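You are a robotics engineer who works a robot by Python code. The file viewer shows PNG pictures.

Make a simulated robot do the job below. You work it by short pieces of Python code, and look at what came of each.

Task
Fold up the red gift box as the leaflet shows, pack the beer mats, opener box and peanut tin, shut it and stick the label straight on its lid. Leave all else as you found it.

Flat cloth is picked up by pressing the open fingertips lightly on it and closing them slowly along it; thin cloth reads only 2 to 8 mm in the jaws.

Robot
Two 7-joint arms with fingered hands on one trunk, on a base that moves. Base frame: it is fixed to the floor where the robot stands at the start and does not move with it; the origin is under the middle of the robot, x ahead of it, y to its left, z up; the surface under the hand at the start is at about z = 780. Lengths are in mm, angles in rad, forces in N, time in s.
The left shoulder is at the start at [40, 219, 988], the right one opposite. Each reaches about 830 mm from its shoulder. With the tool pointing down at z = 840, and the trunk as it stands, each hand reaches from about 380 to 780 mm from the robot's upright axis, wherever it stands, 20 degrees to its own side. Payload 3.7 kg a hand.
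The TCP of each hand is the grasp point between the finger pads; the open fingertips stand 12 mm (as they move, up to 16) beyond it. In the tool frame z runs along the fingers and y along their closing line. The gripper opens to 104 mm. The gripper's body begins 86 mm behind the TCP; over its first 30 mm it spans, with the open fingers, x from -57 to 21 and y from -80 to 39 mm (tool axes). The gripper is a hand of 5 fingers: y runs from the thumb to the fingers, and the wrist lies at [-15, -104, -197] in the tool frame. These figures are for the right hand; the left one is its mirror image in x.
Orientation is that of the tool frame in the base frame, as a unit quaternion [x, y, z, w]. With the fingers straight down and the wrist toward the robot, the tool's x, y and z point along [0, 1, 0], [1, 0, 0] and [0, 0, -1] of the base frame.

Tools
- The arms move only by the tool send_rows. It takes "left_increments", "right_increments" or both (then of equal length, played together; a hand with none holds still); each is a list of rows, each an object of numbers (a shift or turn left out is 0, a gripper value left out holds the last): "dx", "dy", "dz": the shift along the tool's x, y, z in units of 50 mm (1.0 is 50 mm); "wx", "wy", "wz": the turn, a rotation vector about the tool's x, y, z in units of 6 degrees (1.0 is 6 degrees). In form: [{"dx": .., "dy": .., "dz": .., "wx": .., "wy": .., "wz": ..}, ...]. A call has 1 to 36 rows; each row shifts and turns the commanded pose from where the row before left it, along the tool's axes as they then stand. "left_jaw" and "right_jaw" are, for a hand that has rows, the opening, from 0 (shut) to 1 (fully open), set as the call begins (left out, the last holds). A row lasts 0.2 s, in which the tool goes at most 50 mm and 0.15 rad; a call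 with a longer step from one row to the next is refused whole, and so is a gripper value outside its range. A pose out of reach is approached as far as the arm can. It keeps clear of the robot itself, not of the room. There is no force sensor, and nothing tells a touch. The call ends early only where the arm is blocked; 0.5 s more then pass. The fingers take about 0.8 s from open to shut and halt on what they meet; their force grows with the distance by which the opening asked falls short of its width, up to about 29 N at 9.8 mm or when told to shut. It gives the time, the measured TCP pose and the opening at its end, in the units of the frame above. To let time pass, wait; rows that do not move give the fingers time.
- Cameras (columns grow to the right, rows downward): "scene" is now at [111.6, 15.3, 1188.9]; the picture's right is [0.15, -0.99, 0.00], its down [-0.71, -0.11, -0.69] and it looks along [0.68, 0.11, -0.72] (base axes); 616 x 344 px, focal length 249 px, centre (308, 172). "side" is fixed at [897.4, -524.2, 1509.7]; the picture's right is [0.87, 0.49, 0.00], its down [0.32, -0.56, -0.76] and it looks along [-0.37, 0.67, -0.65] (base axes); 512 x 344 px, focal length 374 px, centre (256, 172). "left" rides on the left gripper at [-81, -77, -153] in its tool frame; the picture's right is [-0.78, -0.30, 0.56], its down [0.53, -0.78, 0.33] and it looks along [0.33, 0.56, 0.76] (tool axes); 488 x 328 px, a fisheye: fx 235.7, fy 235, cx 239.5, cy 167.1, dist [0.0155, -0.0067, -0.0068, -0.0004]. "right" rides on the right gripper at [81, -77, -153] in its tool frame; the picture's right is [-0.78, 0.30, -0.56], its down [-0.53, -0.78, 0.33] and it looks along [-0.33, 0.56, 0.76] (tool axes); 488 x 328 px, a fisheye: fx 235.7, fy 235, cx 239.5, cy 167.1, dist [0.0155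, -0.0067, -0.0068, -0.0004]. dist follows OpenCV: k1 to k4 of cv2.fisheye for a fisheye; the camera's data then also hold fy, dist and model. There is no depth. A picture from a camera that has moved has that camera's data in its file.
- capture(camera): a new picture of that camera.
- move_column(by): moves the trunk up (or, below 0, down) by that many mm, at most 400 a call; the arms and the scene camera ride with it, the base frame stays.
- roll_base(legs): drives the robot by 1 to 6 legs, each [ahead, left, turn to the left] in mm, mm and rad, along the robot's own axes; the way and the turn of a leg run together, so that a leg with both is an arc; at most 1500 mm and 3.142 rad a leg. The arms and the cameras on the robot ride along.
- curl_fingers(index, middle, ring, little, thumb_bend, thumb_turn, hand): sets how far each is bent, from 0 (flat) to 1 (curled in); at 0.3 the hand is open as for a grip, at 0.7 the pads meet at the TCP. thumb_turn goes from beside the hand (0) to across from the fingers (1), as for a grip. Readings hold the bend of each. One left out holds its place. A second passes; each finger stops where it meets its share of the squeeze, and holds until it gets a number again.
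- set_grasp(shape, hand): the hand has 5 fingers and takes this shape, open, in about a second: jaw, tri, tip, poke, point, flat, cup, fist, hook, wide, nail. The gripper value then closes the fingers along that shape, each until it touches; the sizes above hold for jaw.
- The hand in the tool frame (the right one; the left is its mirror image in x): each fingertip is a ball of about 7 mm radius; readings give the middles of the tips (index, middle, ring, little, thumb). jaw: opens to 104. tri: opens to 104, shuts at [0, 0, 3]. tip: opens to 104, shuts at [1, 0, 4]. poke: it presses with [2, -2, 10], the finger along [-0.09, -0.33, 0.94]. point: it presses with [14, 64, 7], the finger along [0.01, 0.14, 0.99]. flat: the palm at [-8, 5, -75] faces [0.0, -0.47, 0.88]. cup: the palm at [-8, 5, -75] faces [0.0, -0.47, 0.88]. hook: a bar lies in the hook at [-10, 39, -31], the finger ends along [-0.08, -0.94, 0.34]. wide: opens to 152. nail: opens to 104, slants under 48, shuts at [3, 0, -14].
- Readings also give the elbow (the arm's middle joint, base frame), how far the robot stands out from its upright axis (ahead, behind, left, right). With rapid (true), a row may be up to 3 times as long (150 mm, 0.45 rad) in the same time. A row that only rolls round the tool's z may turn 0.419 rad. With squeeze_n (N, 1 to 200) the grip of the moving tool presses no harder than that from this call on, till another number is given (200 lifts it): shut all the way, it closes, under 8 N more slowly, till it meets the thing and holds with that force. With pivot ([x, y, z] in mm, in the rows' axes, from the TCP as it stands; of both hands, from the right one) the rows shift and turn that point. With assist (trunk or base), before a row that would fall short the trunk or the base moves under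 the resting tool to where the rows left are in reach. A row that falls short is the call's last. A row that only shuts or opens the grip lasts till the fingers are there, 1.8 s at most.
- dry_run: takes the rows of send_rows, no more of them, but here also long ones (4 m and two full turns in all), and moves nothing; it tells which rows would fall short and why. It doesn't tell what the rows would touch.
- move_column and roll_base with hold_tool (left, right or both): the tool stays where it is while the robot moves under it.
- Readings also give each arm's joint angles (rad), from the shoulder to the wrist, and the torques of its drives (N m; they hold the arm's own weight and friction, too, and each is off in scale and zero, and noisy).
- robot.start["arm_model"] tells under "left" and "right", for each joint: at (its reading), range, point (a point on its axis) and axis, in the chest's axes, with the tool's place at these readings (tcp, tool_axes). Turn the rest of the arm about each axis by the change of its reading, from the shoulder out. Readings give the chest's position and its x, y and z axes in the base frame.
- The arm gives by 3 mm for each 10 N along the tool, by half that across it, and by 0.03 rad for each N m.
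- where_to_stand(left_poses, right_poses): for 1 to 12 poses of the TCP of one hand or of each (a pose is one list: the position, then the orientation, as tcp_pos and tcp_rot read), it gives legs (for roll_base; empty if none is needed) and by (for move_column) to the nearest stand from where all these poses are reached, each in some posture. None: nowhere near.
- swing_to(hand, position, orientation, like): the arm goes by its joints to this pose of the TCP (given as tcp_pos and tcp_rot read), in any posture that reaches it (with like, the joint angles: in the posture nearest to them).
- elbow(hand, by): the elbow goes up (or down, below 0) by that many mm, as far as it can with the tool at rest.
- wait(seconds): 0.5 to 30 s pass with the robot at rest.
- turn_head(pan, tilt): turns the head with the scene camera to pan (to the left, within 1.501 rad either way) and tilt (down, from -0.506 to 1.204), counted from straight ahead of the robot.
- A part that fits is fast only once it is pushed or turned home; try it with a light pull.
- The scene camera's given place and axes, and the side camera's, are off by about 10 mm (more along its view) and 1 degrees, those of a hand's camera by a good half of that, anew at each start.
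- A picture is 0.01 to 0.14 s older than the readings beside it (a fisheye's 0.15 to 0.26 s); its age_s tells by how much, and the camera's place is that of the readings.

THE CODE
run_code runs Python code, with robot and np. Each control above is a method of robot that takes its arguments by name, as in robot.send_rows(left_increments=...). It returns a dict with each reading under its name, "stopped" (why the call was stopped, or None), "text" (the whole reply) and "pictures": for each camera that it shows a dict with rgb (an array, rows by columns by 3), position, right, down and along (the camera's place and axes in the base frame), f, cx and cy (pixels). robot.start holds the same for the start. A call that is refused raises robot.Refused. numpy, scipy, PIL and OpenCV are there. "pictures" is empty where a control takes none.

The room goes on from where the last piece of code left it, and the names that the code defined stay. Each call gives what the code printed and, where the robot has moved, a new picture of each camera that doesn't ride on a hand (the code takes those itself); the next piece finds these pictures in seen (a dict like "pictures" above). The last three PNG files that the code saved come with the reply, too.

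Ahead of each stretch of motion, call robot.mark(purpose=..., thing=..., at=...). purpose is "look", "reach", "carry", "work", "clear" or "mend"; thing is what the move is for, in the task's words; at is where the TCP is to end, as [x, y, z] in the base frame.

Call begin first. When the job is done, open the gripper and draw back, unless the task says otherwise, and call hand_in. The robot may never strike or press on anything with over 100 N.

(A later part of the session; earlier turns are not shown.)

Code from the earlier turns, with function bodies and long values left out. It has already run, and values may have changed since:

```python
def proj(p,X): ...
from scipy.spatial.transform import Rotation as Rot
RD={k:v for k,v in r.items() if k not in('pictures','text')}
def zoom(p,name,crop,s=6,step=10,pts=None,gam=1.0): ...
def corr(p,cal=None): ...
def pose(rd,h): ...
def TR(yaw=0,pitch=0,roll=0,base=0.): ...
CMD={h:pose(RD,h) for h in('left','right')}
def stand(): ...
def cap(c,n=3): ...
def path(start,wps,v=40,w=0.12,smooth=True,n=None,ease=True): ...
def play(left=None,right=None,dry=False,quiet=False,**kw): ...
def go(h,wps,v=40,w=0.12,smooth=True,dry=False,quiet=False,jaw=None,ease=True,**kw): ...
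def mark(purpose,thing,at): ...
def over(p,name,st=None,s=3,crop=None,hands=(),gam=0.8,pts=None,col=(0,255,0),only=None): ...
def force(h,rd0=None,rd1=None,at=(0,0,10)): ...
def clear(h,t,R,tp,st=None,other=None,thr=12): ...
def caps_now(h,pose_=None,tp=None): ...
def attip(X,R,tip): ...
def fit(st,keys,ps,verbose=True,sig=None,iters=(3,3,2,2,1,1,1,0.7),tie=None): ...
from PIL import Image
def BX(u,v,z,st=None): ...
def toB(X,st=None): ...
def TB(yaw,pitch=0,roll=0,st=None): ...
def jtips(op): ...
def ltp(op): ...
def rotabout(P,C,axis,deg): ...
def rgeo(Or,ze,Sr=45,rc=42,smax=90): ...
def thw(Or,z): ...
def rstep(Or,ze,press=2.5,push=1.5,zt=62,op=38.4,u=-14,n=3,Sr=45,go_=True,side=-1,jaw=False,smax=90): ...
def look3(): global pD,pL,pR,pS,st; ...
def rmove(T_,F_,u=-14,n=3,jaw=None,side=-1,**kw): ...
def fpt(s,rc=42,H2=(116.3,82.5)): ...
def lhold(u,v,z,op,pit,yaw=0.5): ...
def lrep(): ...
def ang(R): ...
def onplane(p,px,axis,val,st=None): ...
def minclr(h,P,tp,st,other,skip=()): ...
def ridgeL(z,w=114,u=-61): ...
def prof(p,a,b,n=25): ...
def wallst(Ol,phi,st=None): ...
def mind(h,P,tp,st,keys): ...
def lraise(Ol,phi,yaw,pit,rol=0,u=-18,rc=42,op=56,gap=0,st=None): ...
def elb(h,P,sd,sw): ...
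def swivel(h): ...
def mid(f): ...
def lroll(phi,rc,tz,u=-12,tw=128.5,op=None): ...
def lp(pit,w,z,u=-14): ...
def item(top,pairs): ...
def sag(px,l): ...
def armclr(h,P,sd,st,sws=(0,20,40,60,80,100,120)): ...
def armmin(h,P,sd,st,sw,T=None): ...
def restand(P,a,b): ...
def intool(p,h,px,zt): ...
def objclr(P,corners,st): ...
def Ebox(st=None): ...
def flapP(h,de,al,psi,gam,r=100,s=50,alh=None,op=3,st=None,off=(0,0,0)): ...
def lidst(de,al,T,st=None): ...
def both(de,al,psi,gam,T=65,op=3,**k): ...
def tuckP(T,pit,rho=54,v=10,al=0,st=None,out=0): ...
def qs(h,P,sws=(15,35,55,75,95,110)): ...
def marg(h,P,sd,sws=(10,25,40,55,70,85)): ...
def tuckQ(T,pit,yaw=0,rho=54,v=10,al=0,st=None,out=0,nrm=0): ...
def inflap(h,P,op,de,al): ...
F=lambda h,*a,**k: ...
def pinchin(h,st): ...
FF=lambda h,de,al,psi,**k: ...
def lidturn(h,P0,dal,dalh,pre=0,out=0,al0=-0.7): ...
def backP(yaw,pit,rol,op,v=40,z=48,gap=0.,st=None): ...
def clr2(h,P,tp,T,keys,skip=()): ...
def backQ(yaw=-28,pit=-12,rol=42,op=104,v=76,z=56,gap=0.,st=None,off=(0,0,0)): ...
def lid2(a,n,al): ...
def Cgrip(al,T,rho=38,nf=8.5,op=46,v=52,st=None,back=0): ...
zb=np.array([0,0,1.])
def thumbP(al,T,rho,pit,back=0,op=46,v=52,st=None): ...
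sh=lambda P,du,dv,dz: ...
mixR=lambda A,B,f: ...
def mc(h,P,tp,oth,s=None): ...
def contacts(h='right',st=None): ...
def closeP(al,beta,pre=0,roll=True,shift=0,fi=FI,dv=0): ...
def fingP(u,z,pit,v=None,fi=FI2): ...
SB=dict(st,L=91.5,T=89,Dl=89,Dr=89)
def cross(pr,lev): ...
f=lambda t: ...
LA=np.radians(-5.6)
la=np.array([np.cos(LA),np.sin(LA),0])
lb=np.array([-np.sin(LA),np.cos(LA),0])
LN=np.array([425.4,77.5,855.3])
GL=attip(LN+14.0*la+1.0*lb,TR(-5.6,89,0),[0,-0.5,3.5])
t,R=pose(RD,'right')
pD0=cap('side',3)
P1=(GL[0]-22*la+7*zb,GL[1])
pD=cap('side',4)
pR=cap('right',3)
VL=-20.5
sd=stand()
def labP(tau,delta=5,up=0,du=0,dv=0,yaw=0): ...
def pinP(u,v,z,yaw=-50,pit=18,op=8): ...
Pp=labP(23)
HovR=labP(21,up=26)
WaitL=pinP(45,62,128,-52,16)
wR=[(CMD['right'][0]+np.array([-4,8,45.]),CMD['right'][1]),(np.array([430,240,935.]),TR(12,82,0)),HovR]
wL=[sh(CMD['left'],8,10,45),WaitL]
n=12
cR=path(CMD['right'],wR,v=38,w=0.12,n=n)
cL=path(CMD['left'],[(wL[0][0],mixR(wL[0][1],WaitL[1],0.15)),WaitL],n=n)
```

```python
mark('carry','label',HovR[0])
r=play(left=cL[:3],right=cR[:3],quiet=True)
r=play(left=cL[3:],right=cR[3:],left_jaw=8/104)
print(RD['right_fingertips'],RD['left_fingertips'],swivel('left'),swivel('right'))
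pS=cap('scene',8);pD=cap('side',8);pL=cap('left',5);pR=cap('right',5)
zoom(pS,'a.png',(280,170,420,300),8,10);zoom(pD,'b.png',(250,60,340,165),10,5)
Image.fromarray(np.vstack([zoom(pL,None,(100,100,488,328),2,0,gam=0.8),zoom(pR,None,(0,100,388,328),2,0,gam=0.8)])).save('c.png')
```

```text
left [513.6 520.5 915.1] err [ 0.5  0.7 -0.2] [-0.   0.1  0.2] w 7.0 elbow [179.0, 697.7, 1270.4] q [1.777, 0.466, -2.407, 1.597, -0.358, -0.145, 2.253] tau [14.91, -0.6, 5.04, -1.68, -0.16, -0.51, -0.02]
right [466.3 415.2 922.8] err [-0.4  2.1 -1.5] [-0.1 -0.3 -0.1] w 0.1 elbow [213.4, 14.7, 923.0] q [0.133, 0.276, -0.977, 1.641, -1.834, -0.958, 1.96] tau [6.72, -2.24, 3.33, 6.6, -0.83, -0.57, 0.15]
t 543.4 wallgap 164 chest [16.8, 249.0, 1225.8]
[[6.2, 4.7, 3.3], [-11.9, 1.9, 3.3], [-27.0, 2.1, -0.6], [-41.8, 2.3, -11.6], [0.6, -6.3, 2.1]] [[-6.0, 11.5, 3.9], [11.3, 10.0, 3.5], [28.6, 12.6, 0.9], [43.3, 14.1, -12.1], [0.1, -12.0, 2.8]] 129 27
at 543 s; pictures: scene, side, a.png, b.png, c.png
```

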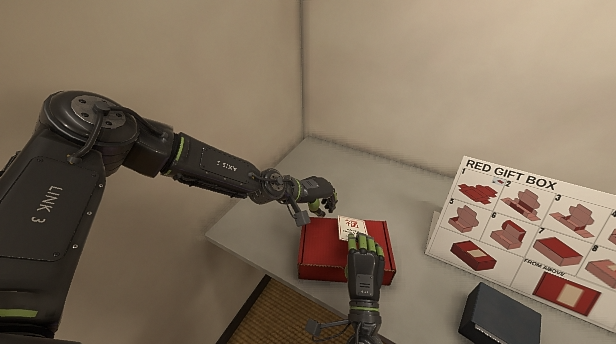

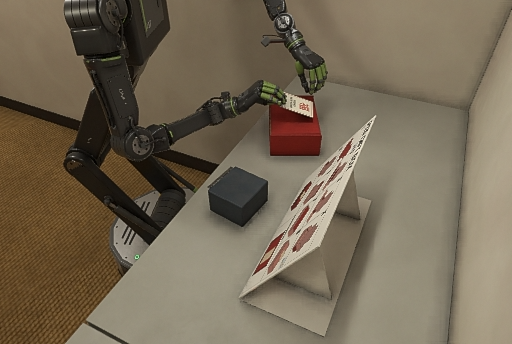

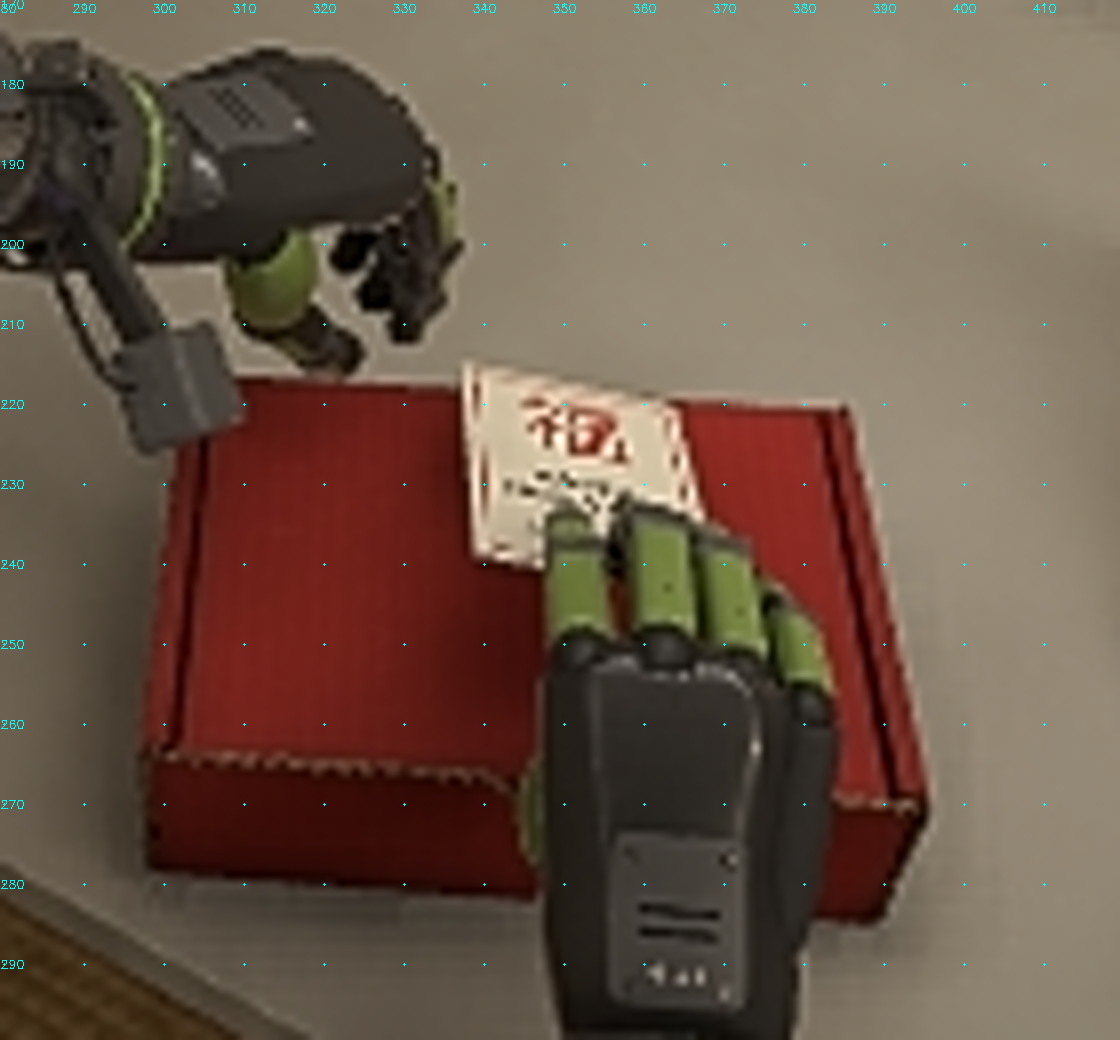

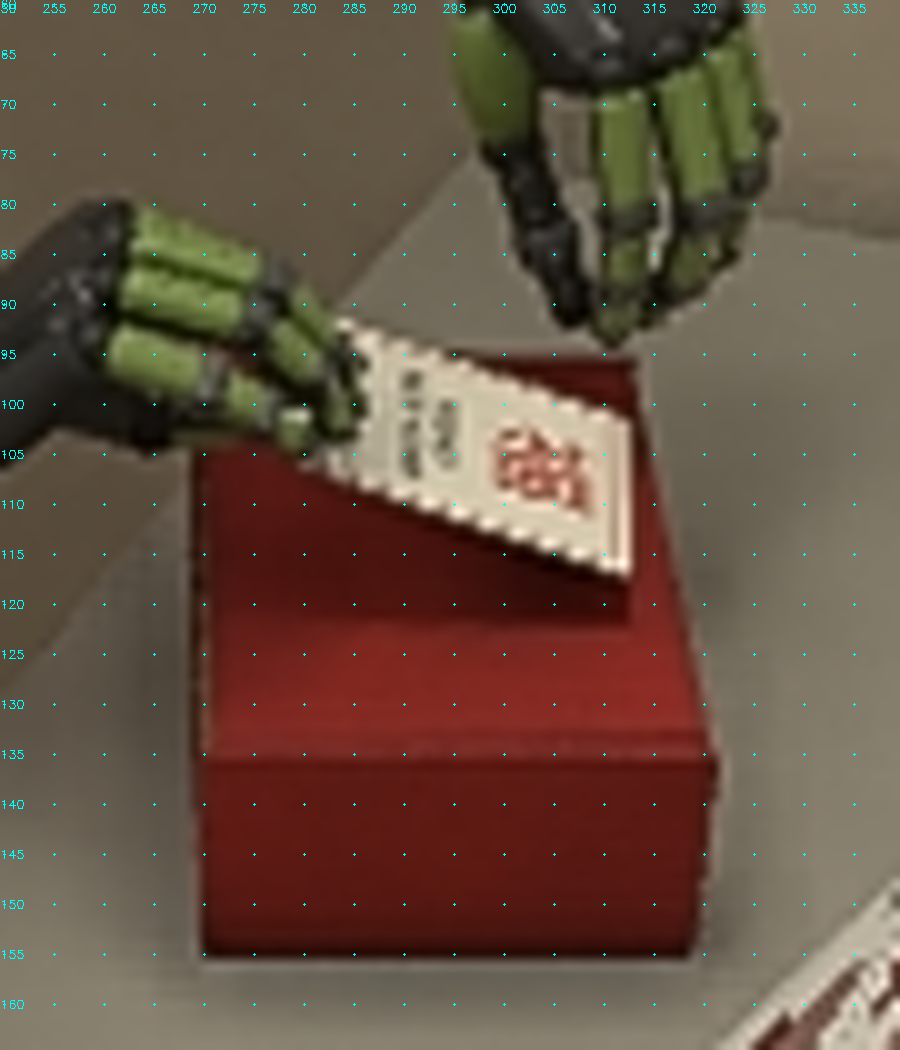

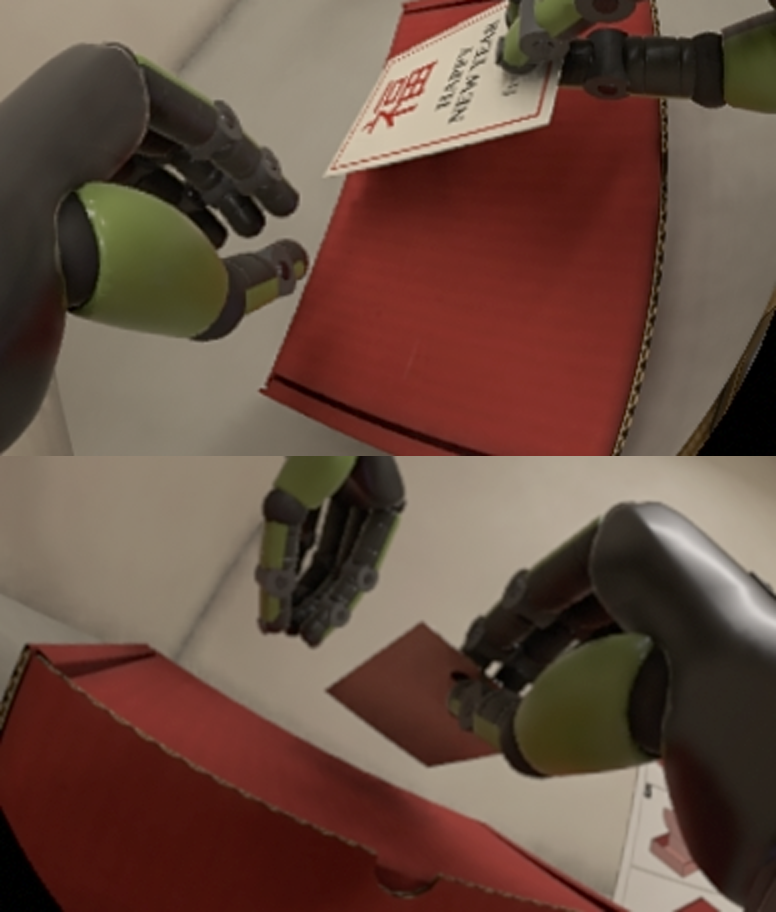

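```python
zoom(pL,'a.png',(245,55,425,215),6,10,gam=0.8);zoom(pR,'b.png',(145,165,285,275),8,10,gam=0.6)
stB=fit(dict(SB),['x','y','th'],[pS,pD]);print(SB['x'],SB['y'],SB['th'])
```

```text
{'x': 493.2, 'y': 445.2, 'th': 28.4}
493.3028168461962 447.6698283549969 28.2674592809214
at 543 s; pictures: a.png, b.png
```

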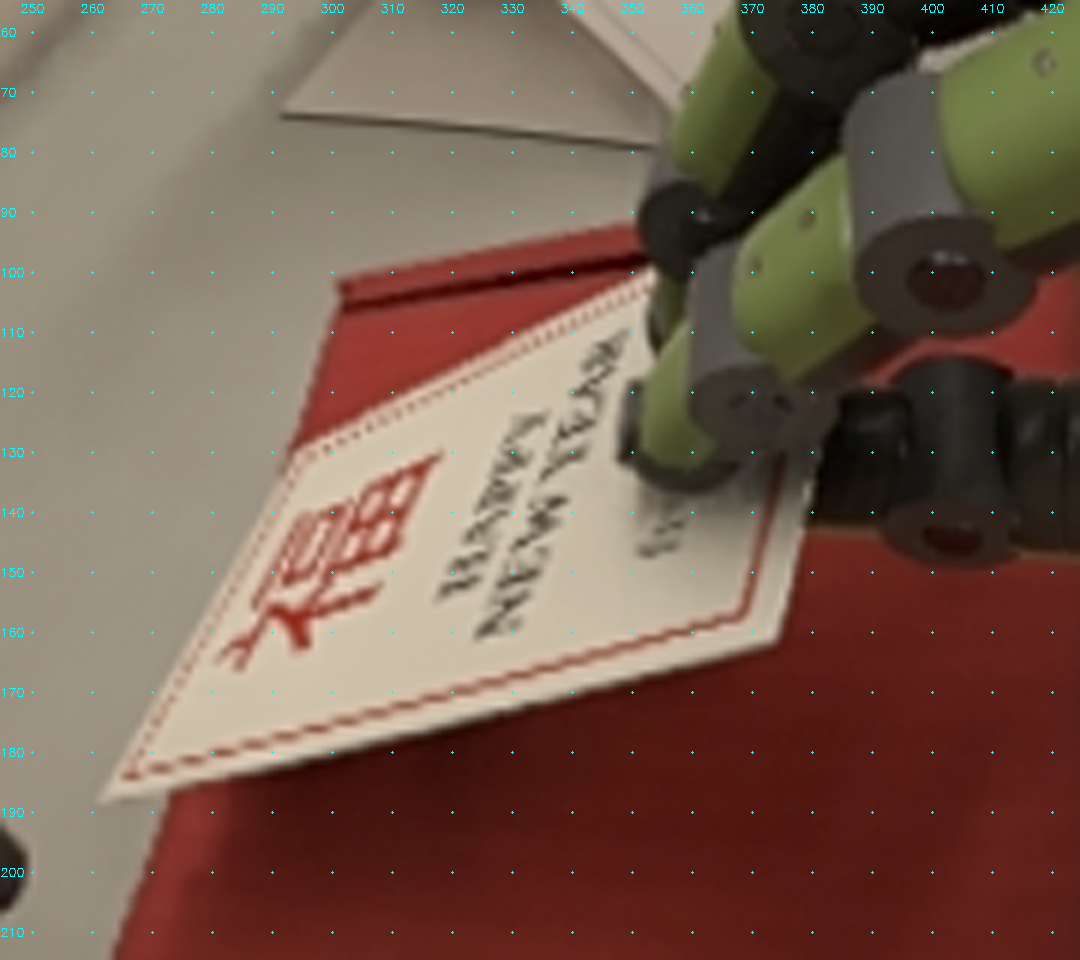

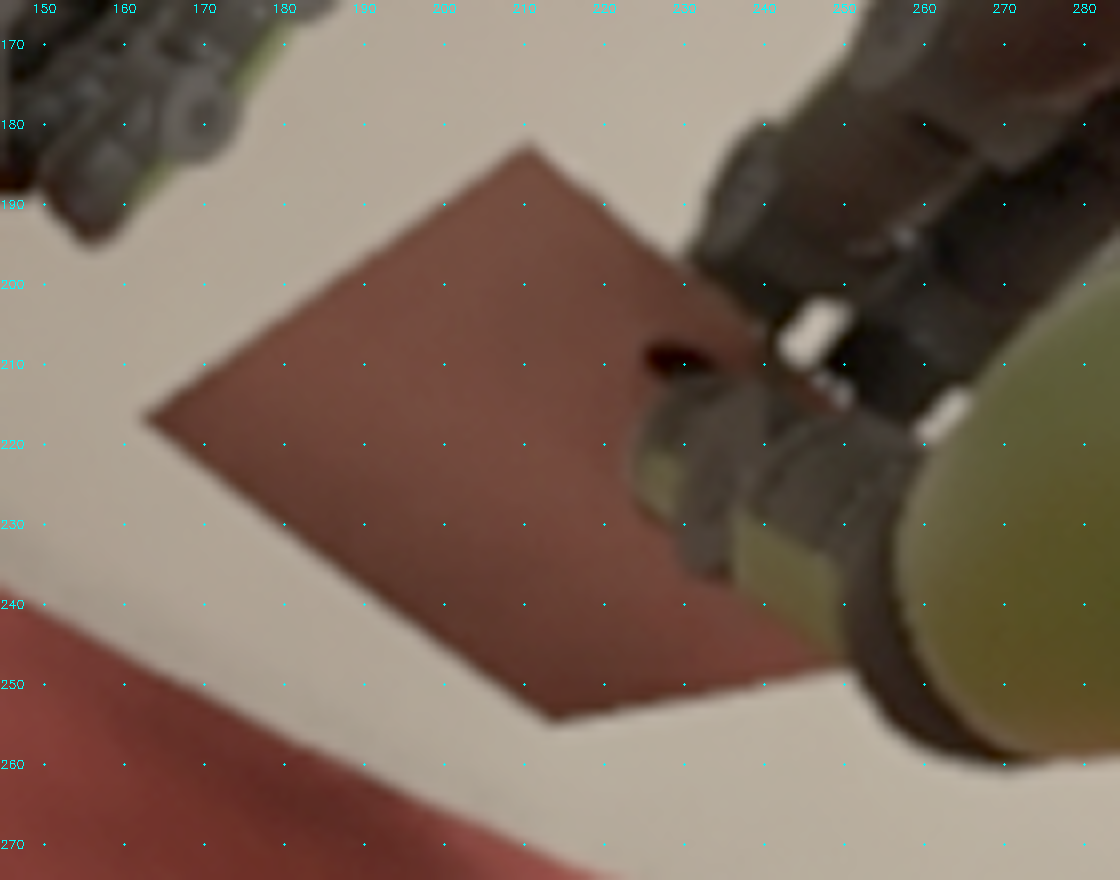

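```python
from scipy.optimize import least_squares
LW,LL=76.,114.5
LCN={'TL':(LL/2,LW/2),'TR':(LL/2,-LW/2),'BL':(-LL/2,LW/2),'BR':(-LL/2,-LW/2)}
BCN={'bl':(76.5,122,79),'br':(76.5,-122,79),'fl':(-76.5,122,79),'fr':(-76.5,-122,79)}
def labfit(obs,bobs,x0,flat=False):
    cams=[p for p,_ in obs];cs=[corr(p) for p in cams]
    def pr(ci,X,x):
        c=dict(cs[ci]);d=x[9+6*ci:15+6*ci];Q=Rot.from_rotvec(np.radians(d[:3])).as_matrix()
        for k in('right','down','along'): c[k]=Q@np.array(c[k])
        c['position']=np.array(c['position'])+d[3:];return proj(c,np.atleast_2d(X))[0]
    def res(x):
        s=dict(SB,x=SB['x']+x[6],y=SB['y']+x[7],th=SB['th']+x[8]);R=Rot.from_euler('ZYX',np.radians(x[3:6])).as_matrix();o=[]
        for ci,(p,pk) in enumerate(obs):
            for k,px in pk.items():
                X=BX(*(x[:3]+R@np.array([*LCN[k],0])),s) if k in LCN else BX(*BCN[k],s)
                o+=list((pr(ci,X,x)-px)/(0.5 if k in LCN else 0.7))
            o+=list(x[9+6*ci:12+6*ci]/0.3)+list(x[12+6*ci:15+6*ci]/1.5)
        o+=list(x[6:9]/[3,3,1])
        if flat: o+=[(x[2]-77)/1.5,(x[4]+1.5)/1,x[5]/0.5]
        return np.array(o)
    r_=least_squares(res,np.r_[x0,np.zeros(3+6*len(obs))]);x=r_.x
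    print('centre',x[:3].round(1),'yaw,tilt,roll',x[3:6].round(1),'box d',x[6:9].round(1),'rms',np.sqrt((r_.fun**2).mean()).round(2));return x
obs=[(pL,{'TL':(260.3,188.6),'BL':(374.2,161.6),'TR':(293.3,129.3),'br':(301,100.8),'bl':(231,295)}),
     (pR,{'BL':(210.4,182.3),'TL':(162.0,216.8),'TR':(213.6,254.8),'fl':(14,194.5),'bl':(76,194.5)}),
     (pS,{'TL':(337.0,214.4),'TR':(364.0,219.3),'BL':(338.6,239.2),'br':(385.8,220.2),'fr':(395.2,269.6),'fl':(297.3,262.8)}),
     (pD,{'TL':(312.6,101.0),'TR':(312.6,117.2),'BR':(279.5,106.0),'bl':(313.2,95.2),'br':(321.4,135.4),'fr':(269.0,135.3)})]
xl=labfit(obs,None,[5,-20,125,0,23,8])
print(xl[9:].reshape(-1,6).round(1))
```

```text
centre [  5.4 -15.7 125.3] yaw,tilt,roll [ 0.2 20.1  9.2] box d [ 1.5 -1.4 -0.2] rms 0.67
[[ 0.2 -0.  -0.3 -1.7  0.5  1.3]
 [-0.1  0.   0.3  1.1 -0.5 -0.4]
 [ 0.1  0.  -0.1  0.3  0.1  0.4]
 [ 0.1  0.1  0.  -0.1  0.2  0.2]]
at 543 s; pictures: none, as the robot has not moved
```

```python
SB=dict(SB,x=SB['x']+xl[6],y=SB['y']+xl[7],th=SB['th']+xl[8]);ST=dict(SB);ub=Ebox(ST)[:,0];vb=Ebox(ST)[:,1]
def labT(x): return BX(*x[:3]),Ebox(ST)@Rot.from_euler('ZYX',np.radians(x[3:6])).as_matrix()
def labgoal(tau,up=0,ue=56.3,yaw=0,roll=0):
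    t=np.radians(tau);return [ue-LL/2*np.cos(t),VL,77.7+up+LL/2*np.sin(t),yaw,tau,roll]
def handfor(xnow,xgoal,P=None):
    P=P or CMD['right'];t0,R0=labT(xnow);t1,R1=labT(xgoal);Q=R1@R0.T;return t1+Q@(P[0]-t0),Q@P[1]
G1=handfor(xl,labgoal(22.5,4));G0=handfor(xl,labgoal(22.5,0))
print(np.round(ang(G0[1])),toB(G0[0]).round(1),clear('right',*G0,jtips(0),SB,thr=25),'| op24',clear('right',*G0,jtips(24),SB,thr=25),marg('right',G0,stand()))
Q1=pinP(47,VL+3,112,-52,18)
mark('carry','label',G0[0])
cR=path(CMD['right'],[G1],n=5);cL=path(CMD['left'],[pinP(47,10,126,-52,17),Q1],n=5)
r=play(left=cL,right=cR)
print(RD['right_fingertips'])
pS=cap('scene',8);pD=cap('side',8);pL=cap('left',5);pR=cap('right',5)
xg=labgoal(22.5,4);t1,R1=labT(xg);pts=[t1+R1@np.array([*LCN[k],0]) for k in LCN]+[BX(*BCN[k]) for k in BCN]
Image.fromarray(np.hstack([over(pS,None,None,s=5,crop=(285,170,410,300),pts=pts,gam=1),over(pD,None,None,s=6,crop=(255,55,335,164),pts=pts,gam=1)[:650]])).save('a.png')
over(pL,'b.png',None,s=3,crop=(110,60,488,328),pts=pts);over(pR,'c.png',None,s=4,crop=(0,110,300,328),pts=pts,gam=0.6)
```

```text
[27. 70. -8.] [-41.6 -21.3 119. ] pt/F:14 pt/T:19 pt/L:19 ft/F:20 ft/T:24 ft/L:24 | op24 pt/F:11 ft/F:12 pt/T:15 pt/L:15 ft/T:16 ft/L:16 0.56 0.69 0.79 0.85 0.65 0.46  Ez@25 [195.   3. 919.]
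left [554.6 447.6 899. ] err [ 0.8 -1.6 -1.1] [ 0.  -0.   0.2] w 7.0 elbow [228.1, 645.1, 1251.6] q [1.696, 0.246, -2.384, 1.466, -0.283, -0.239, 2.276] tau [15.3, 0.65, 4.93, -1.43, -0.27, -0.58, -0.02]
right [466.6 410.3 904.6] err [-1.2  1.9 -0. ] [ 0.1  0.  -0.2] w 0.1 elbow [217.8, -5.1, 927.1] q [0.136, 0.342, -0.986, 1.651, -1.817, -0.867, 1.888] tau [6.68, -1.44, 3.32, 6.21, -0.81, -0.74, 0.12]
t 545.6 wallgap 220 chest [17.2, 248.4, 1228.4]
[[5.6, 5.7, 3.5], [-11.9, 1.9, 3.3], [-27.2, 0.8, 1.0], [-41.8, 2.3, -11.6], [0.2, -6.0, 2.1]]
at 546 s; pictures: scene, side, a.png, b.png, c.png
```

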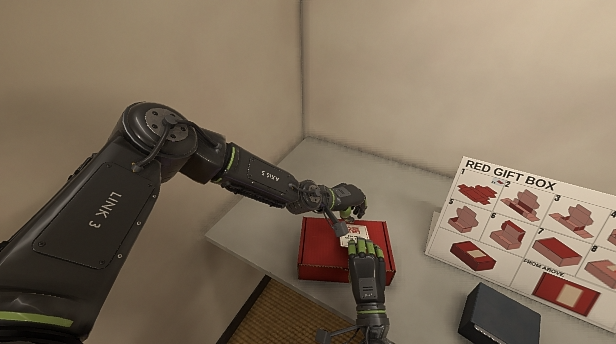

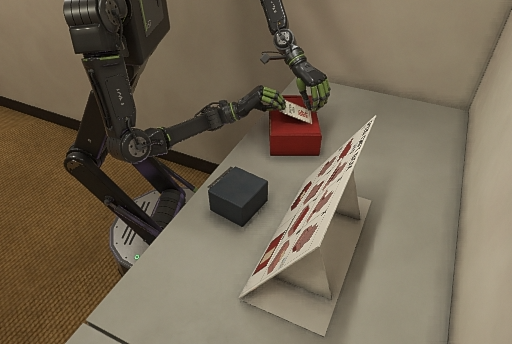

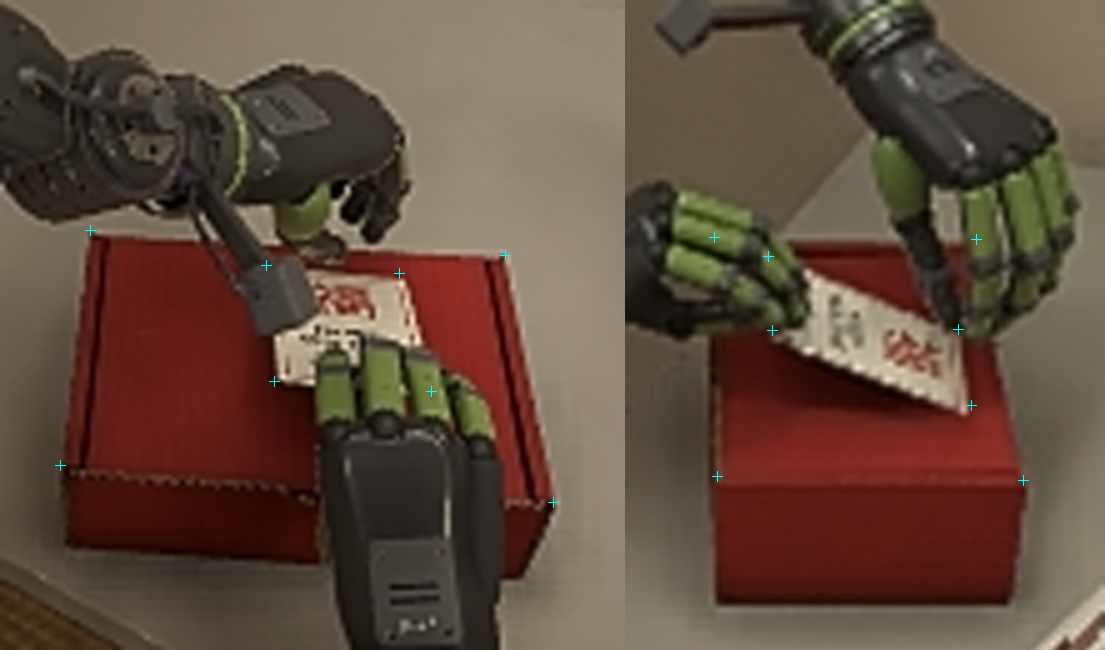

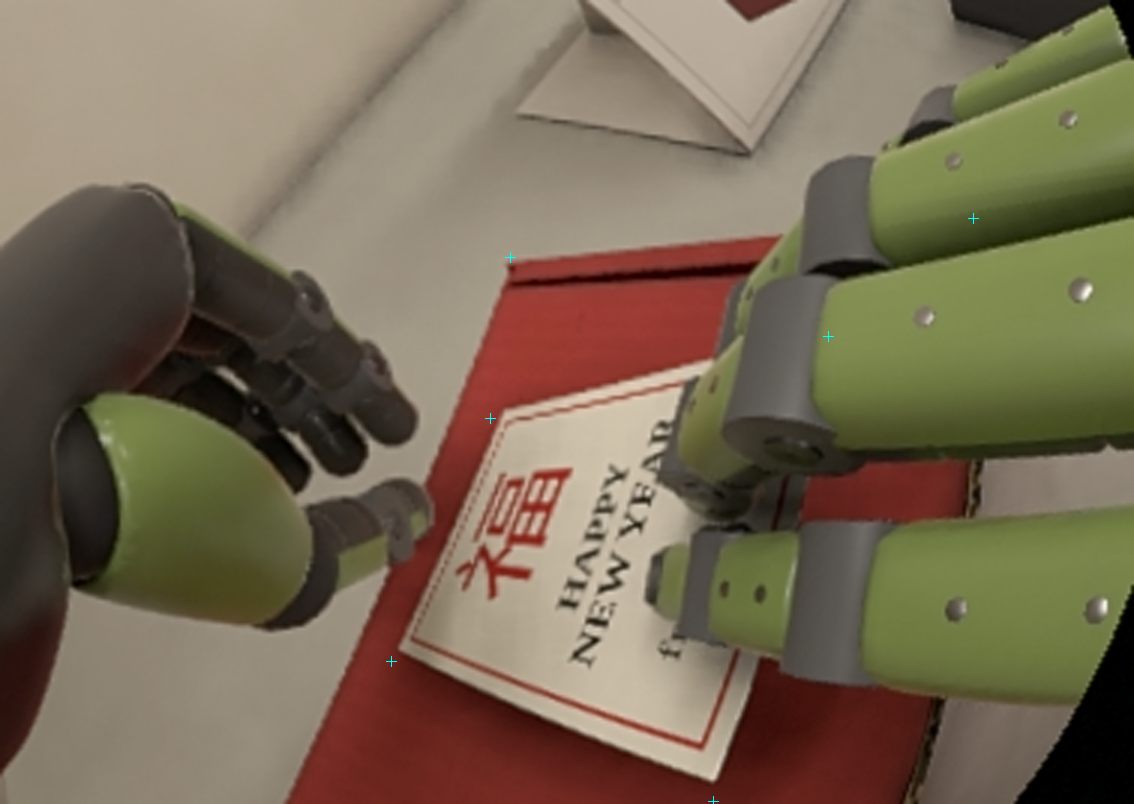

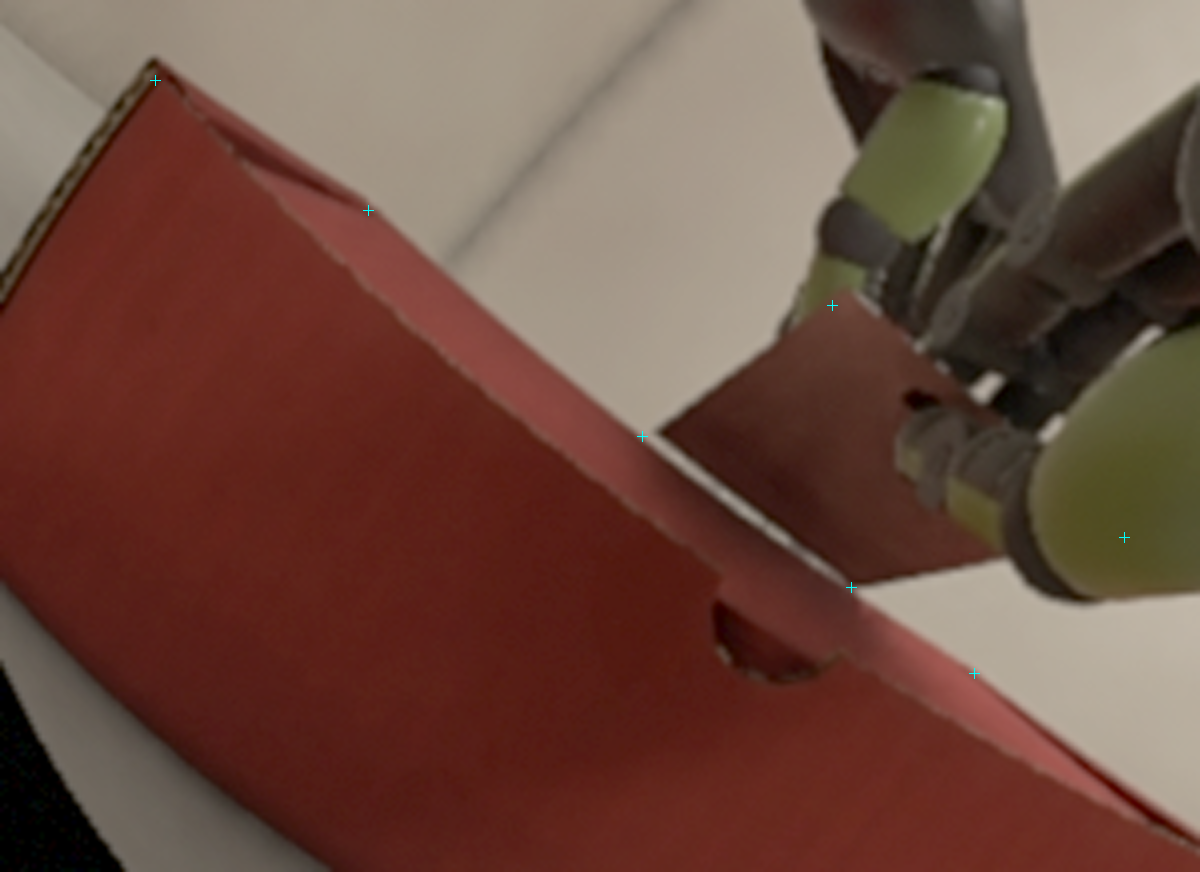

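```python
obs=[(pL,{'TL':(242.7,276.7),'TR':(277.0,195.7),'BL':(348.7,320.7),'br':(279.0,147.3)}),
     (pR,{'TL':(163.9,217.4),'TR':(214.6,256.4),'BL':(211.1,181.6),'fl':(38.4,124.6),'bl':(91.1,159.9)}),
     (pS,{'TR':(365.4,225.4),'BL':(340.4,246.6),'br':(385.8,221.2),'fr':(395.4,270.8),'fl':(296.8,263.8),'bl':(303.2,216.6)}),
     (pD,{'TR':(311.6,123.4),'br':(320.9,135.1),'fr':(268.9,135.1)})]
xl=labfit(obs,None,xg);print(np.round(xg,1));print(xl[9:].reshape(-1,6).round(1))
R_=Rot.from_euler('ZYX',np.radians(xl[3:6])).as_matrix();print({k:(xl[:3]+R_@np.array([*LCN[k],0])).round(1).tolist() for k in LCN})
t,R=pose(RD,'left');print([toB(t+R@np.array(q)).round(1).tolist() for q in RD['left_fingertips']])
print(clear('left',*pinP(46,VL,80,-52,18),ltp(8),None,caps_now('right'),thr=60))
```

```text
centre [  2.4 -24.  104.8] yaw,tilt,roll [-1.  23.1  0.8] box d [-0.3  1.1  0.2] rms 0.53
[  3.4 -20.5 103.6   0.   22.5   0. ]
[[ 0.2 -0.1 -0.2 -0.8  0.8  1. ]
 [-0.1  0.1  0.1  0.6 -1.5 -1.6]
 [ 0.1 -0.1 -0.   0.3  0.2  0.4]
 [ 0.1  0.  -0.1  0.   0.3  0.1]]
{'TL': [55.9, 13.1, 82.8], 'TR': [54.1, -62.8, 81.8], 'BL': [-49.4, 14.9, 127.7], 'BR': [-51.2, -61.1, 126.7]}
[[56.2, -40.8, 117.2], [68.8, -28.9, 117.1], [83.5, -19.5, 120.5], [93.4, -8.4, 133.4], [47.0, -19.2, 111.0]]
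cam/o.palm:22 cam/o.p0:23 cam/o.p1:32 pt/o.f0:39 cam/o.f0:45 pt/o.ft:46 pt/o.f1:48
at 546 s; pictures: none, as the robot has not moved
```

```python
SB=dict(SB,x=SB['x']+xl[6],y=SB['y']+xl[7],th=SB['th']+xl[8]);ST=dict(SB);ub=Ebox(ST)[:,0];vb=Ebox(ST)[:,1]
xg=labgoal(23,-0.2);xg[1]=VL+0.3;G0=handfor(xl,xg);xg2=list(xg);xg2[2]+=3;G1=handfor(xl,xg2)
Q1=pinP(48.5,VL+1,100,-59,17);Q2=pinP(48.5,VL+1,85,-59,17)
print(clear('left',*Q2,ltp(8),None,caps_now('right',G0),thr=40))
mark('carry','label',G0[0])
cR=[G1,G0,G0,G0,G0];cL=path(CMD['left'],[Q1],n=2)+path(Q1,[Q2],n=3)
r=play(left=cL,right=cR)
print(RD['right_fingertips'],force('left'),force('right'))
pS=cap('scene',8);pD=cap('side',8);pL=cap('left',5);pR=cap('right',5)
t1,R1=labT(xg);pts=[t1+R1@np.array([*LCN[k],0]) for k in LCN]+[BX(*BCN[k]) for k in BCN]
Image.fromarray(np.hstack([over(pS,None,None,s=5,crop=(285,170,410,300),pts=pts,gam=1),over(pD,None,None,s=6,crop=(255,55,335,164),pts=pts,gam=1)[:650]])).save('a.png')
over(pL,'b.png',None,s=3,crop=(110,60,488,328),pts=pts);over(pR,'c.png',None,s=4,crop=(0,110,300,328),pts=pts,gam=0.6)
```

```text
cam/o.palm:42 cam/o.p0:43 pt/o.f0:45
left [556.9 449.  876.3] err [1.6 0.9 3.4] [-0.2 -0.5  0.3] w 7.1 elbow [220.3, 656.5, 1210.6] q [1.553, 0.293, -2.238, 1.33, -0.422, -0.058, 2.192] tau [13.0, 0.35, 3.76, -0.43, -0.22, -0.08, -0.11]
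right [467.  413.8 899. ] err [-0.5  2.2 -0.6] [-0.1 -0.  -0.5] w 0.1 elbow [219.0, -4.8, 930.5] q [0.148, 0.347, -0.998, 1.632, -1.829, -0.862, 1.904] tau [7.08, -1.53, 3.8, 6.7, -0.69, -0.73, 0.12]
t 547.0 wallgap 208 chest [16.7, 248.3, 1228.4]
[[5.3, 5.1, 3.2], [-11.8, 1.5, 3.3], [-27.1, 1.1, -1.4], [-41.8, 2.3, -11.6], [0.2, -6.0, 2.1]] [0.3 0.3 4.7] [-1.5  0.1  0. ]
at 547 s; pictures: scene, side, a.png, b.png, c.png
```

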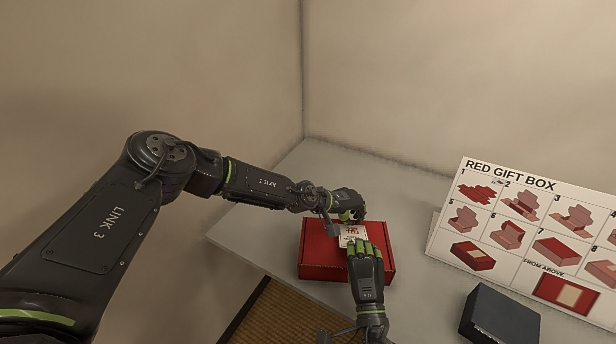

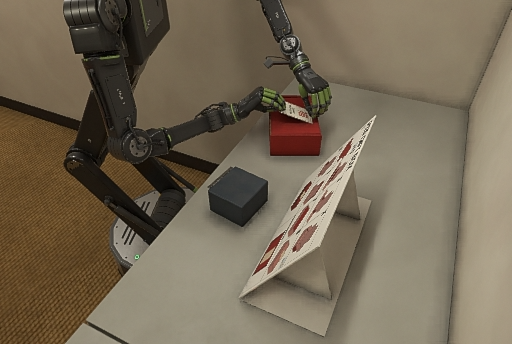

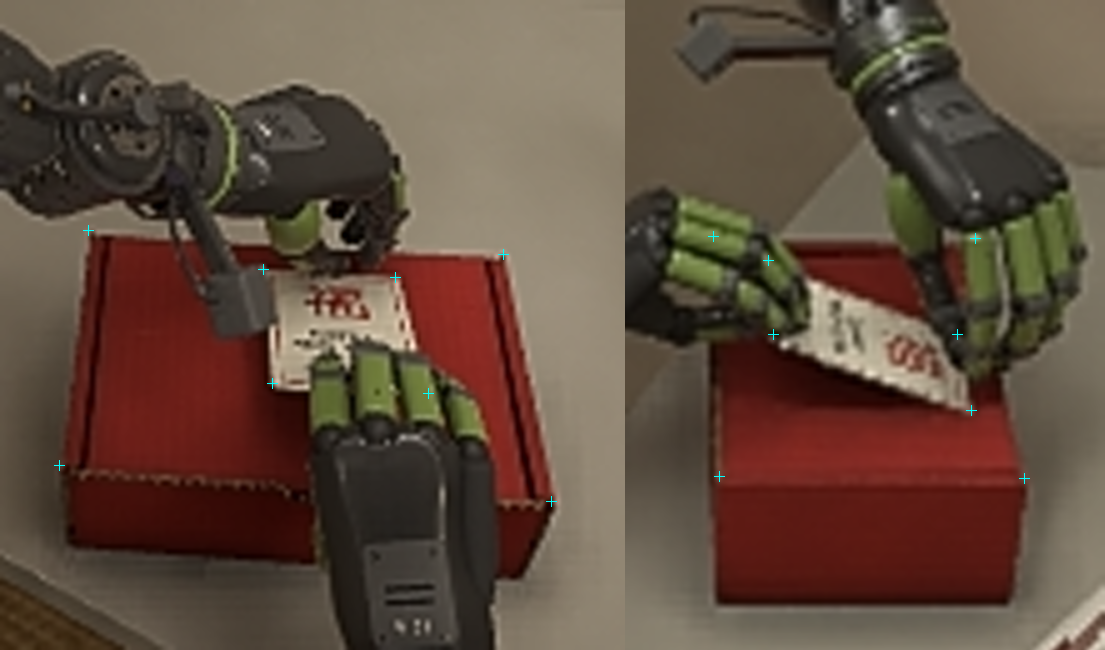

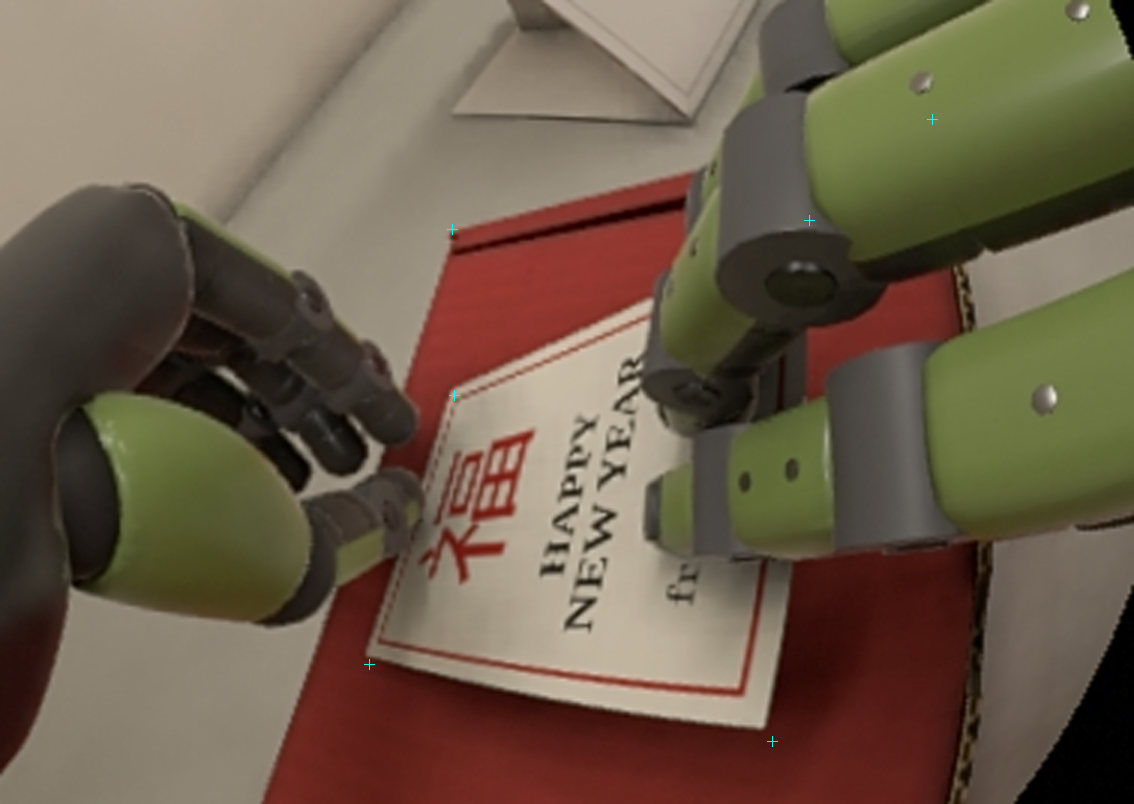

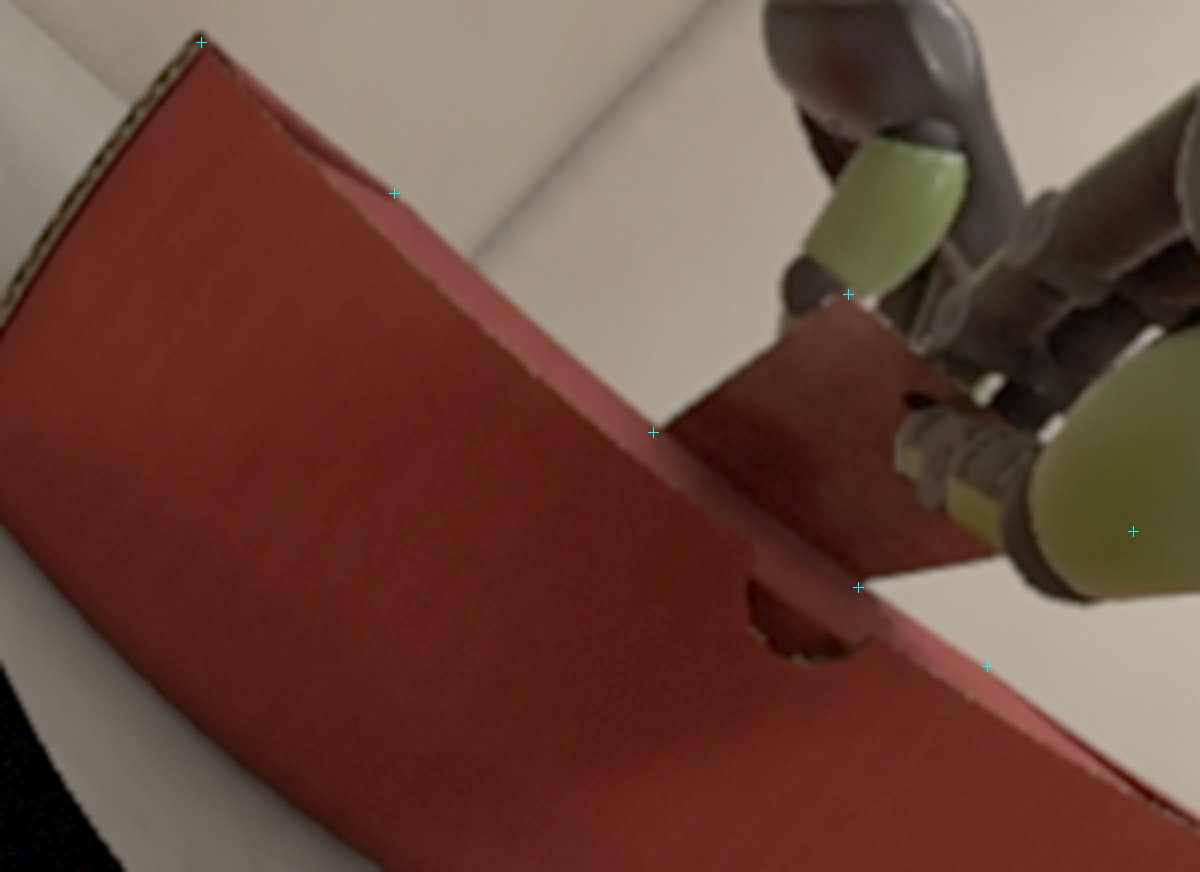

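```python
px=lambda X,Y,o,s:(o[0]+(X+0.5)/s-0.5,o[1]+(Y+0.5)/s-0.5)
oL,oR,oS,oD=(110,60),(0,110),(285,170),(255,55)
obs=[(pL,{'TL':px(366,656,oL,3),'TR':px(452,389,oL,3),'BL':px(767,729,oL,3),'br':px(450,232,oL,3)}),
     (pR,{'TL':px(659,429,oR,4),'TR':px(862,580,oR,4),'BL':px(845,289,oR,4),'fl':px(201,33,oR,4),'bl':px(392,194,oR,4)}),
     (pS,{'TR':px(399,279,oS,5),'BL':px(272,390,oS,5),'br':px(506,258,oS,5),'fr':px(554,506,oS,5),'fl':px(61,471,oS,5),'bl':px(93,235,oS,5)}),
     (pD,{'TR':px(971-625,411,oD,6),'br':px(398,483,oD,6),'fr':px(86,483,oD,6)})]
x2=labfit(obs,None,xg);R_=Rot.from_euler('ZYX',np.radians(x2[3:6])).as_matrix();print({k:(x2[:3]+R_@np.array([*LCN[k],0])).round(1).tolist() for k in LCN})
t,R=pose(RD,'left');print([toB(t+R@np.array(q)).round(1).tolist() for q in RD['left_fingertips']])
th=t+R@np.array(RD['left_fingertips'][4]);print('thumb on label',(R_.T@(toB(th)-x2[:3])).round(1))
```

```text
centre [  3.7 -20.9 100.4] yaw,tilt,roll [-0.6 22.2 -0.2] box d [0.4 0.1 0. ] rms 0.48
{'TL': [57.1, 16.6, 78.7], 'TR': [56.4, -59.4, 79.0], 'BL': [-49.0, 17.6, 121.9], 'BR': [-49.6, -58.4, 122.2]}
[[57.0, -42.1, 94.3], [71.0, -31.8, 94.3], [86.6, -24.2, 97.6], [97.9, -14.5, 110.5], [51.1, -22.1, 90.3]]
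thumb on label [47.7 -0.7  8.5]
at 547 s; pictures: none, as the robot has not moved
```

```python
Q3=pinP(48.5,VL+1,80,-59,17);Q4=pinP(48.5,VL+1,78,-59,17)
R0_=CMD['right'];Wd=sh(R0_,-62,0,6)
print([clear('right',*P,jtips(24),SB,caps_now('left',Q4),thr=12) for P in path(R0_,[Wd],n=4)])
mark('clear','label',Wd[0])
cR=[R0_,R0_,R0_]+path(R0_,[sh(R0_,-20,0,0),Wd],n=5);cL=[CMD['left'],Q3,Q3,Q3,Q4]
r=play(left=cL,right=cR,right_jaw=24/152)
print(force('left'),force('right'))
pS=cap('scene',8);pD=cap('side',8);pL=cap('left',5);pR=cap('right',5)
xg=[0,VL,76.5,0,-1.5,0];t1,R1=labT(xg);pts=[t1+R1@np.array([*LCN[k],0]) for k in LCN]+[BX(*BCN[k]) for k in BCN]
Image.fromarray(np.hstack([over(pS,None,None,s=5,crop=(285,170,410,300),pts=pts,gam=1),over(pD,None,None,s=6,crop=(255,55,335,164),pts=pts,gam=1)[:650]])).save('a.png')
over(pL,'b.png',None,s=3,crop=(110,60,488,328),pts=pts);over(pR,'c.png',None,s=4,crop=(0,110,300,328),pts=pts,gam=0.6)
```

```text
['', '', '', '']
left [556.  448.5 875.1] err [0.7 0.5 9.2] [-0.3 -0.3  0.3] w 8.1 elbow [221.6, 652.7, 1206.6] q [1.55, 0.293, -2.232, 1.323, -0.419, -0.049, 2.189] tau [10.07, -0.15, 0.38, -1.15, -0.32, -0.14, -0.31]
right [412.4 384.5 906.3] err [-0.4  2.2  0.7] [-0.2 -0.2 -0.4] w 25.4 elbow [193.8, -34.6, 931.3] q [0.01, 0.41, -1.019, 1.791, -1.869, -0.909, 1.834] tau [5.17, 0.04, 3.19, 6.2, -0.74, -0.56, 0.22]
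t 550.6 wallgap 212 chest [14.0, 246.6, 1225.4]
[-4.9  0.4 15.1] [-2.  -0.1  0.9]
at 551 s; pictures: scene, side, a.png, b.png, c.png
```

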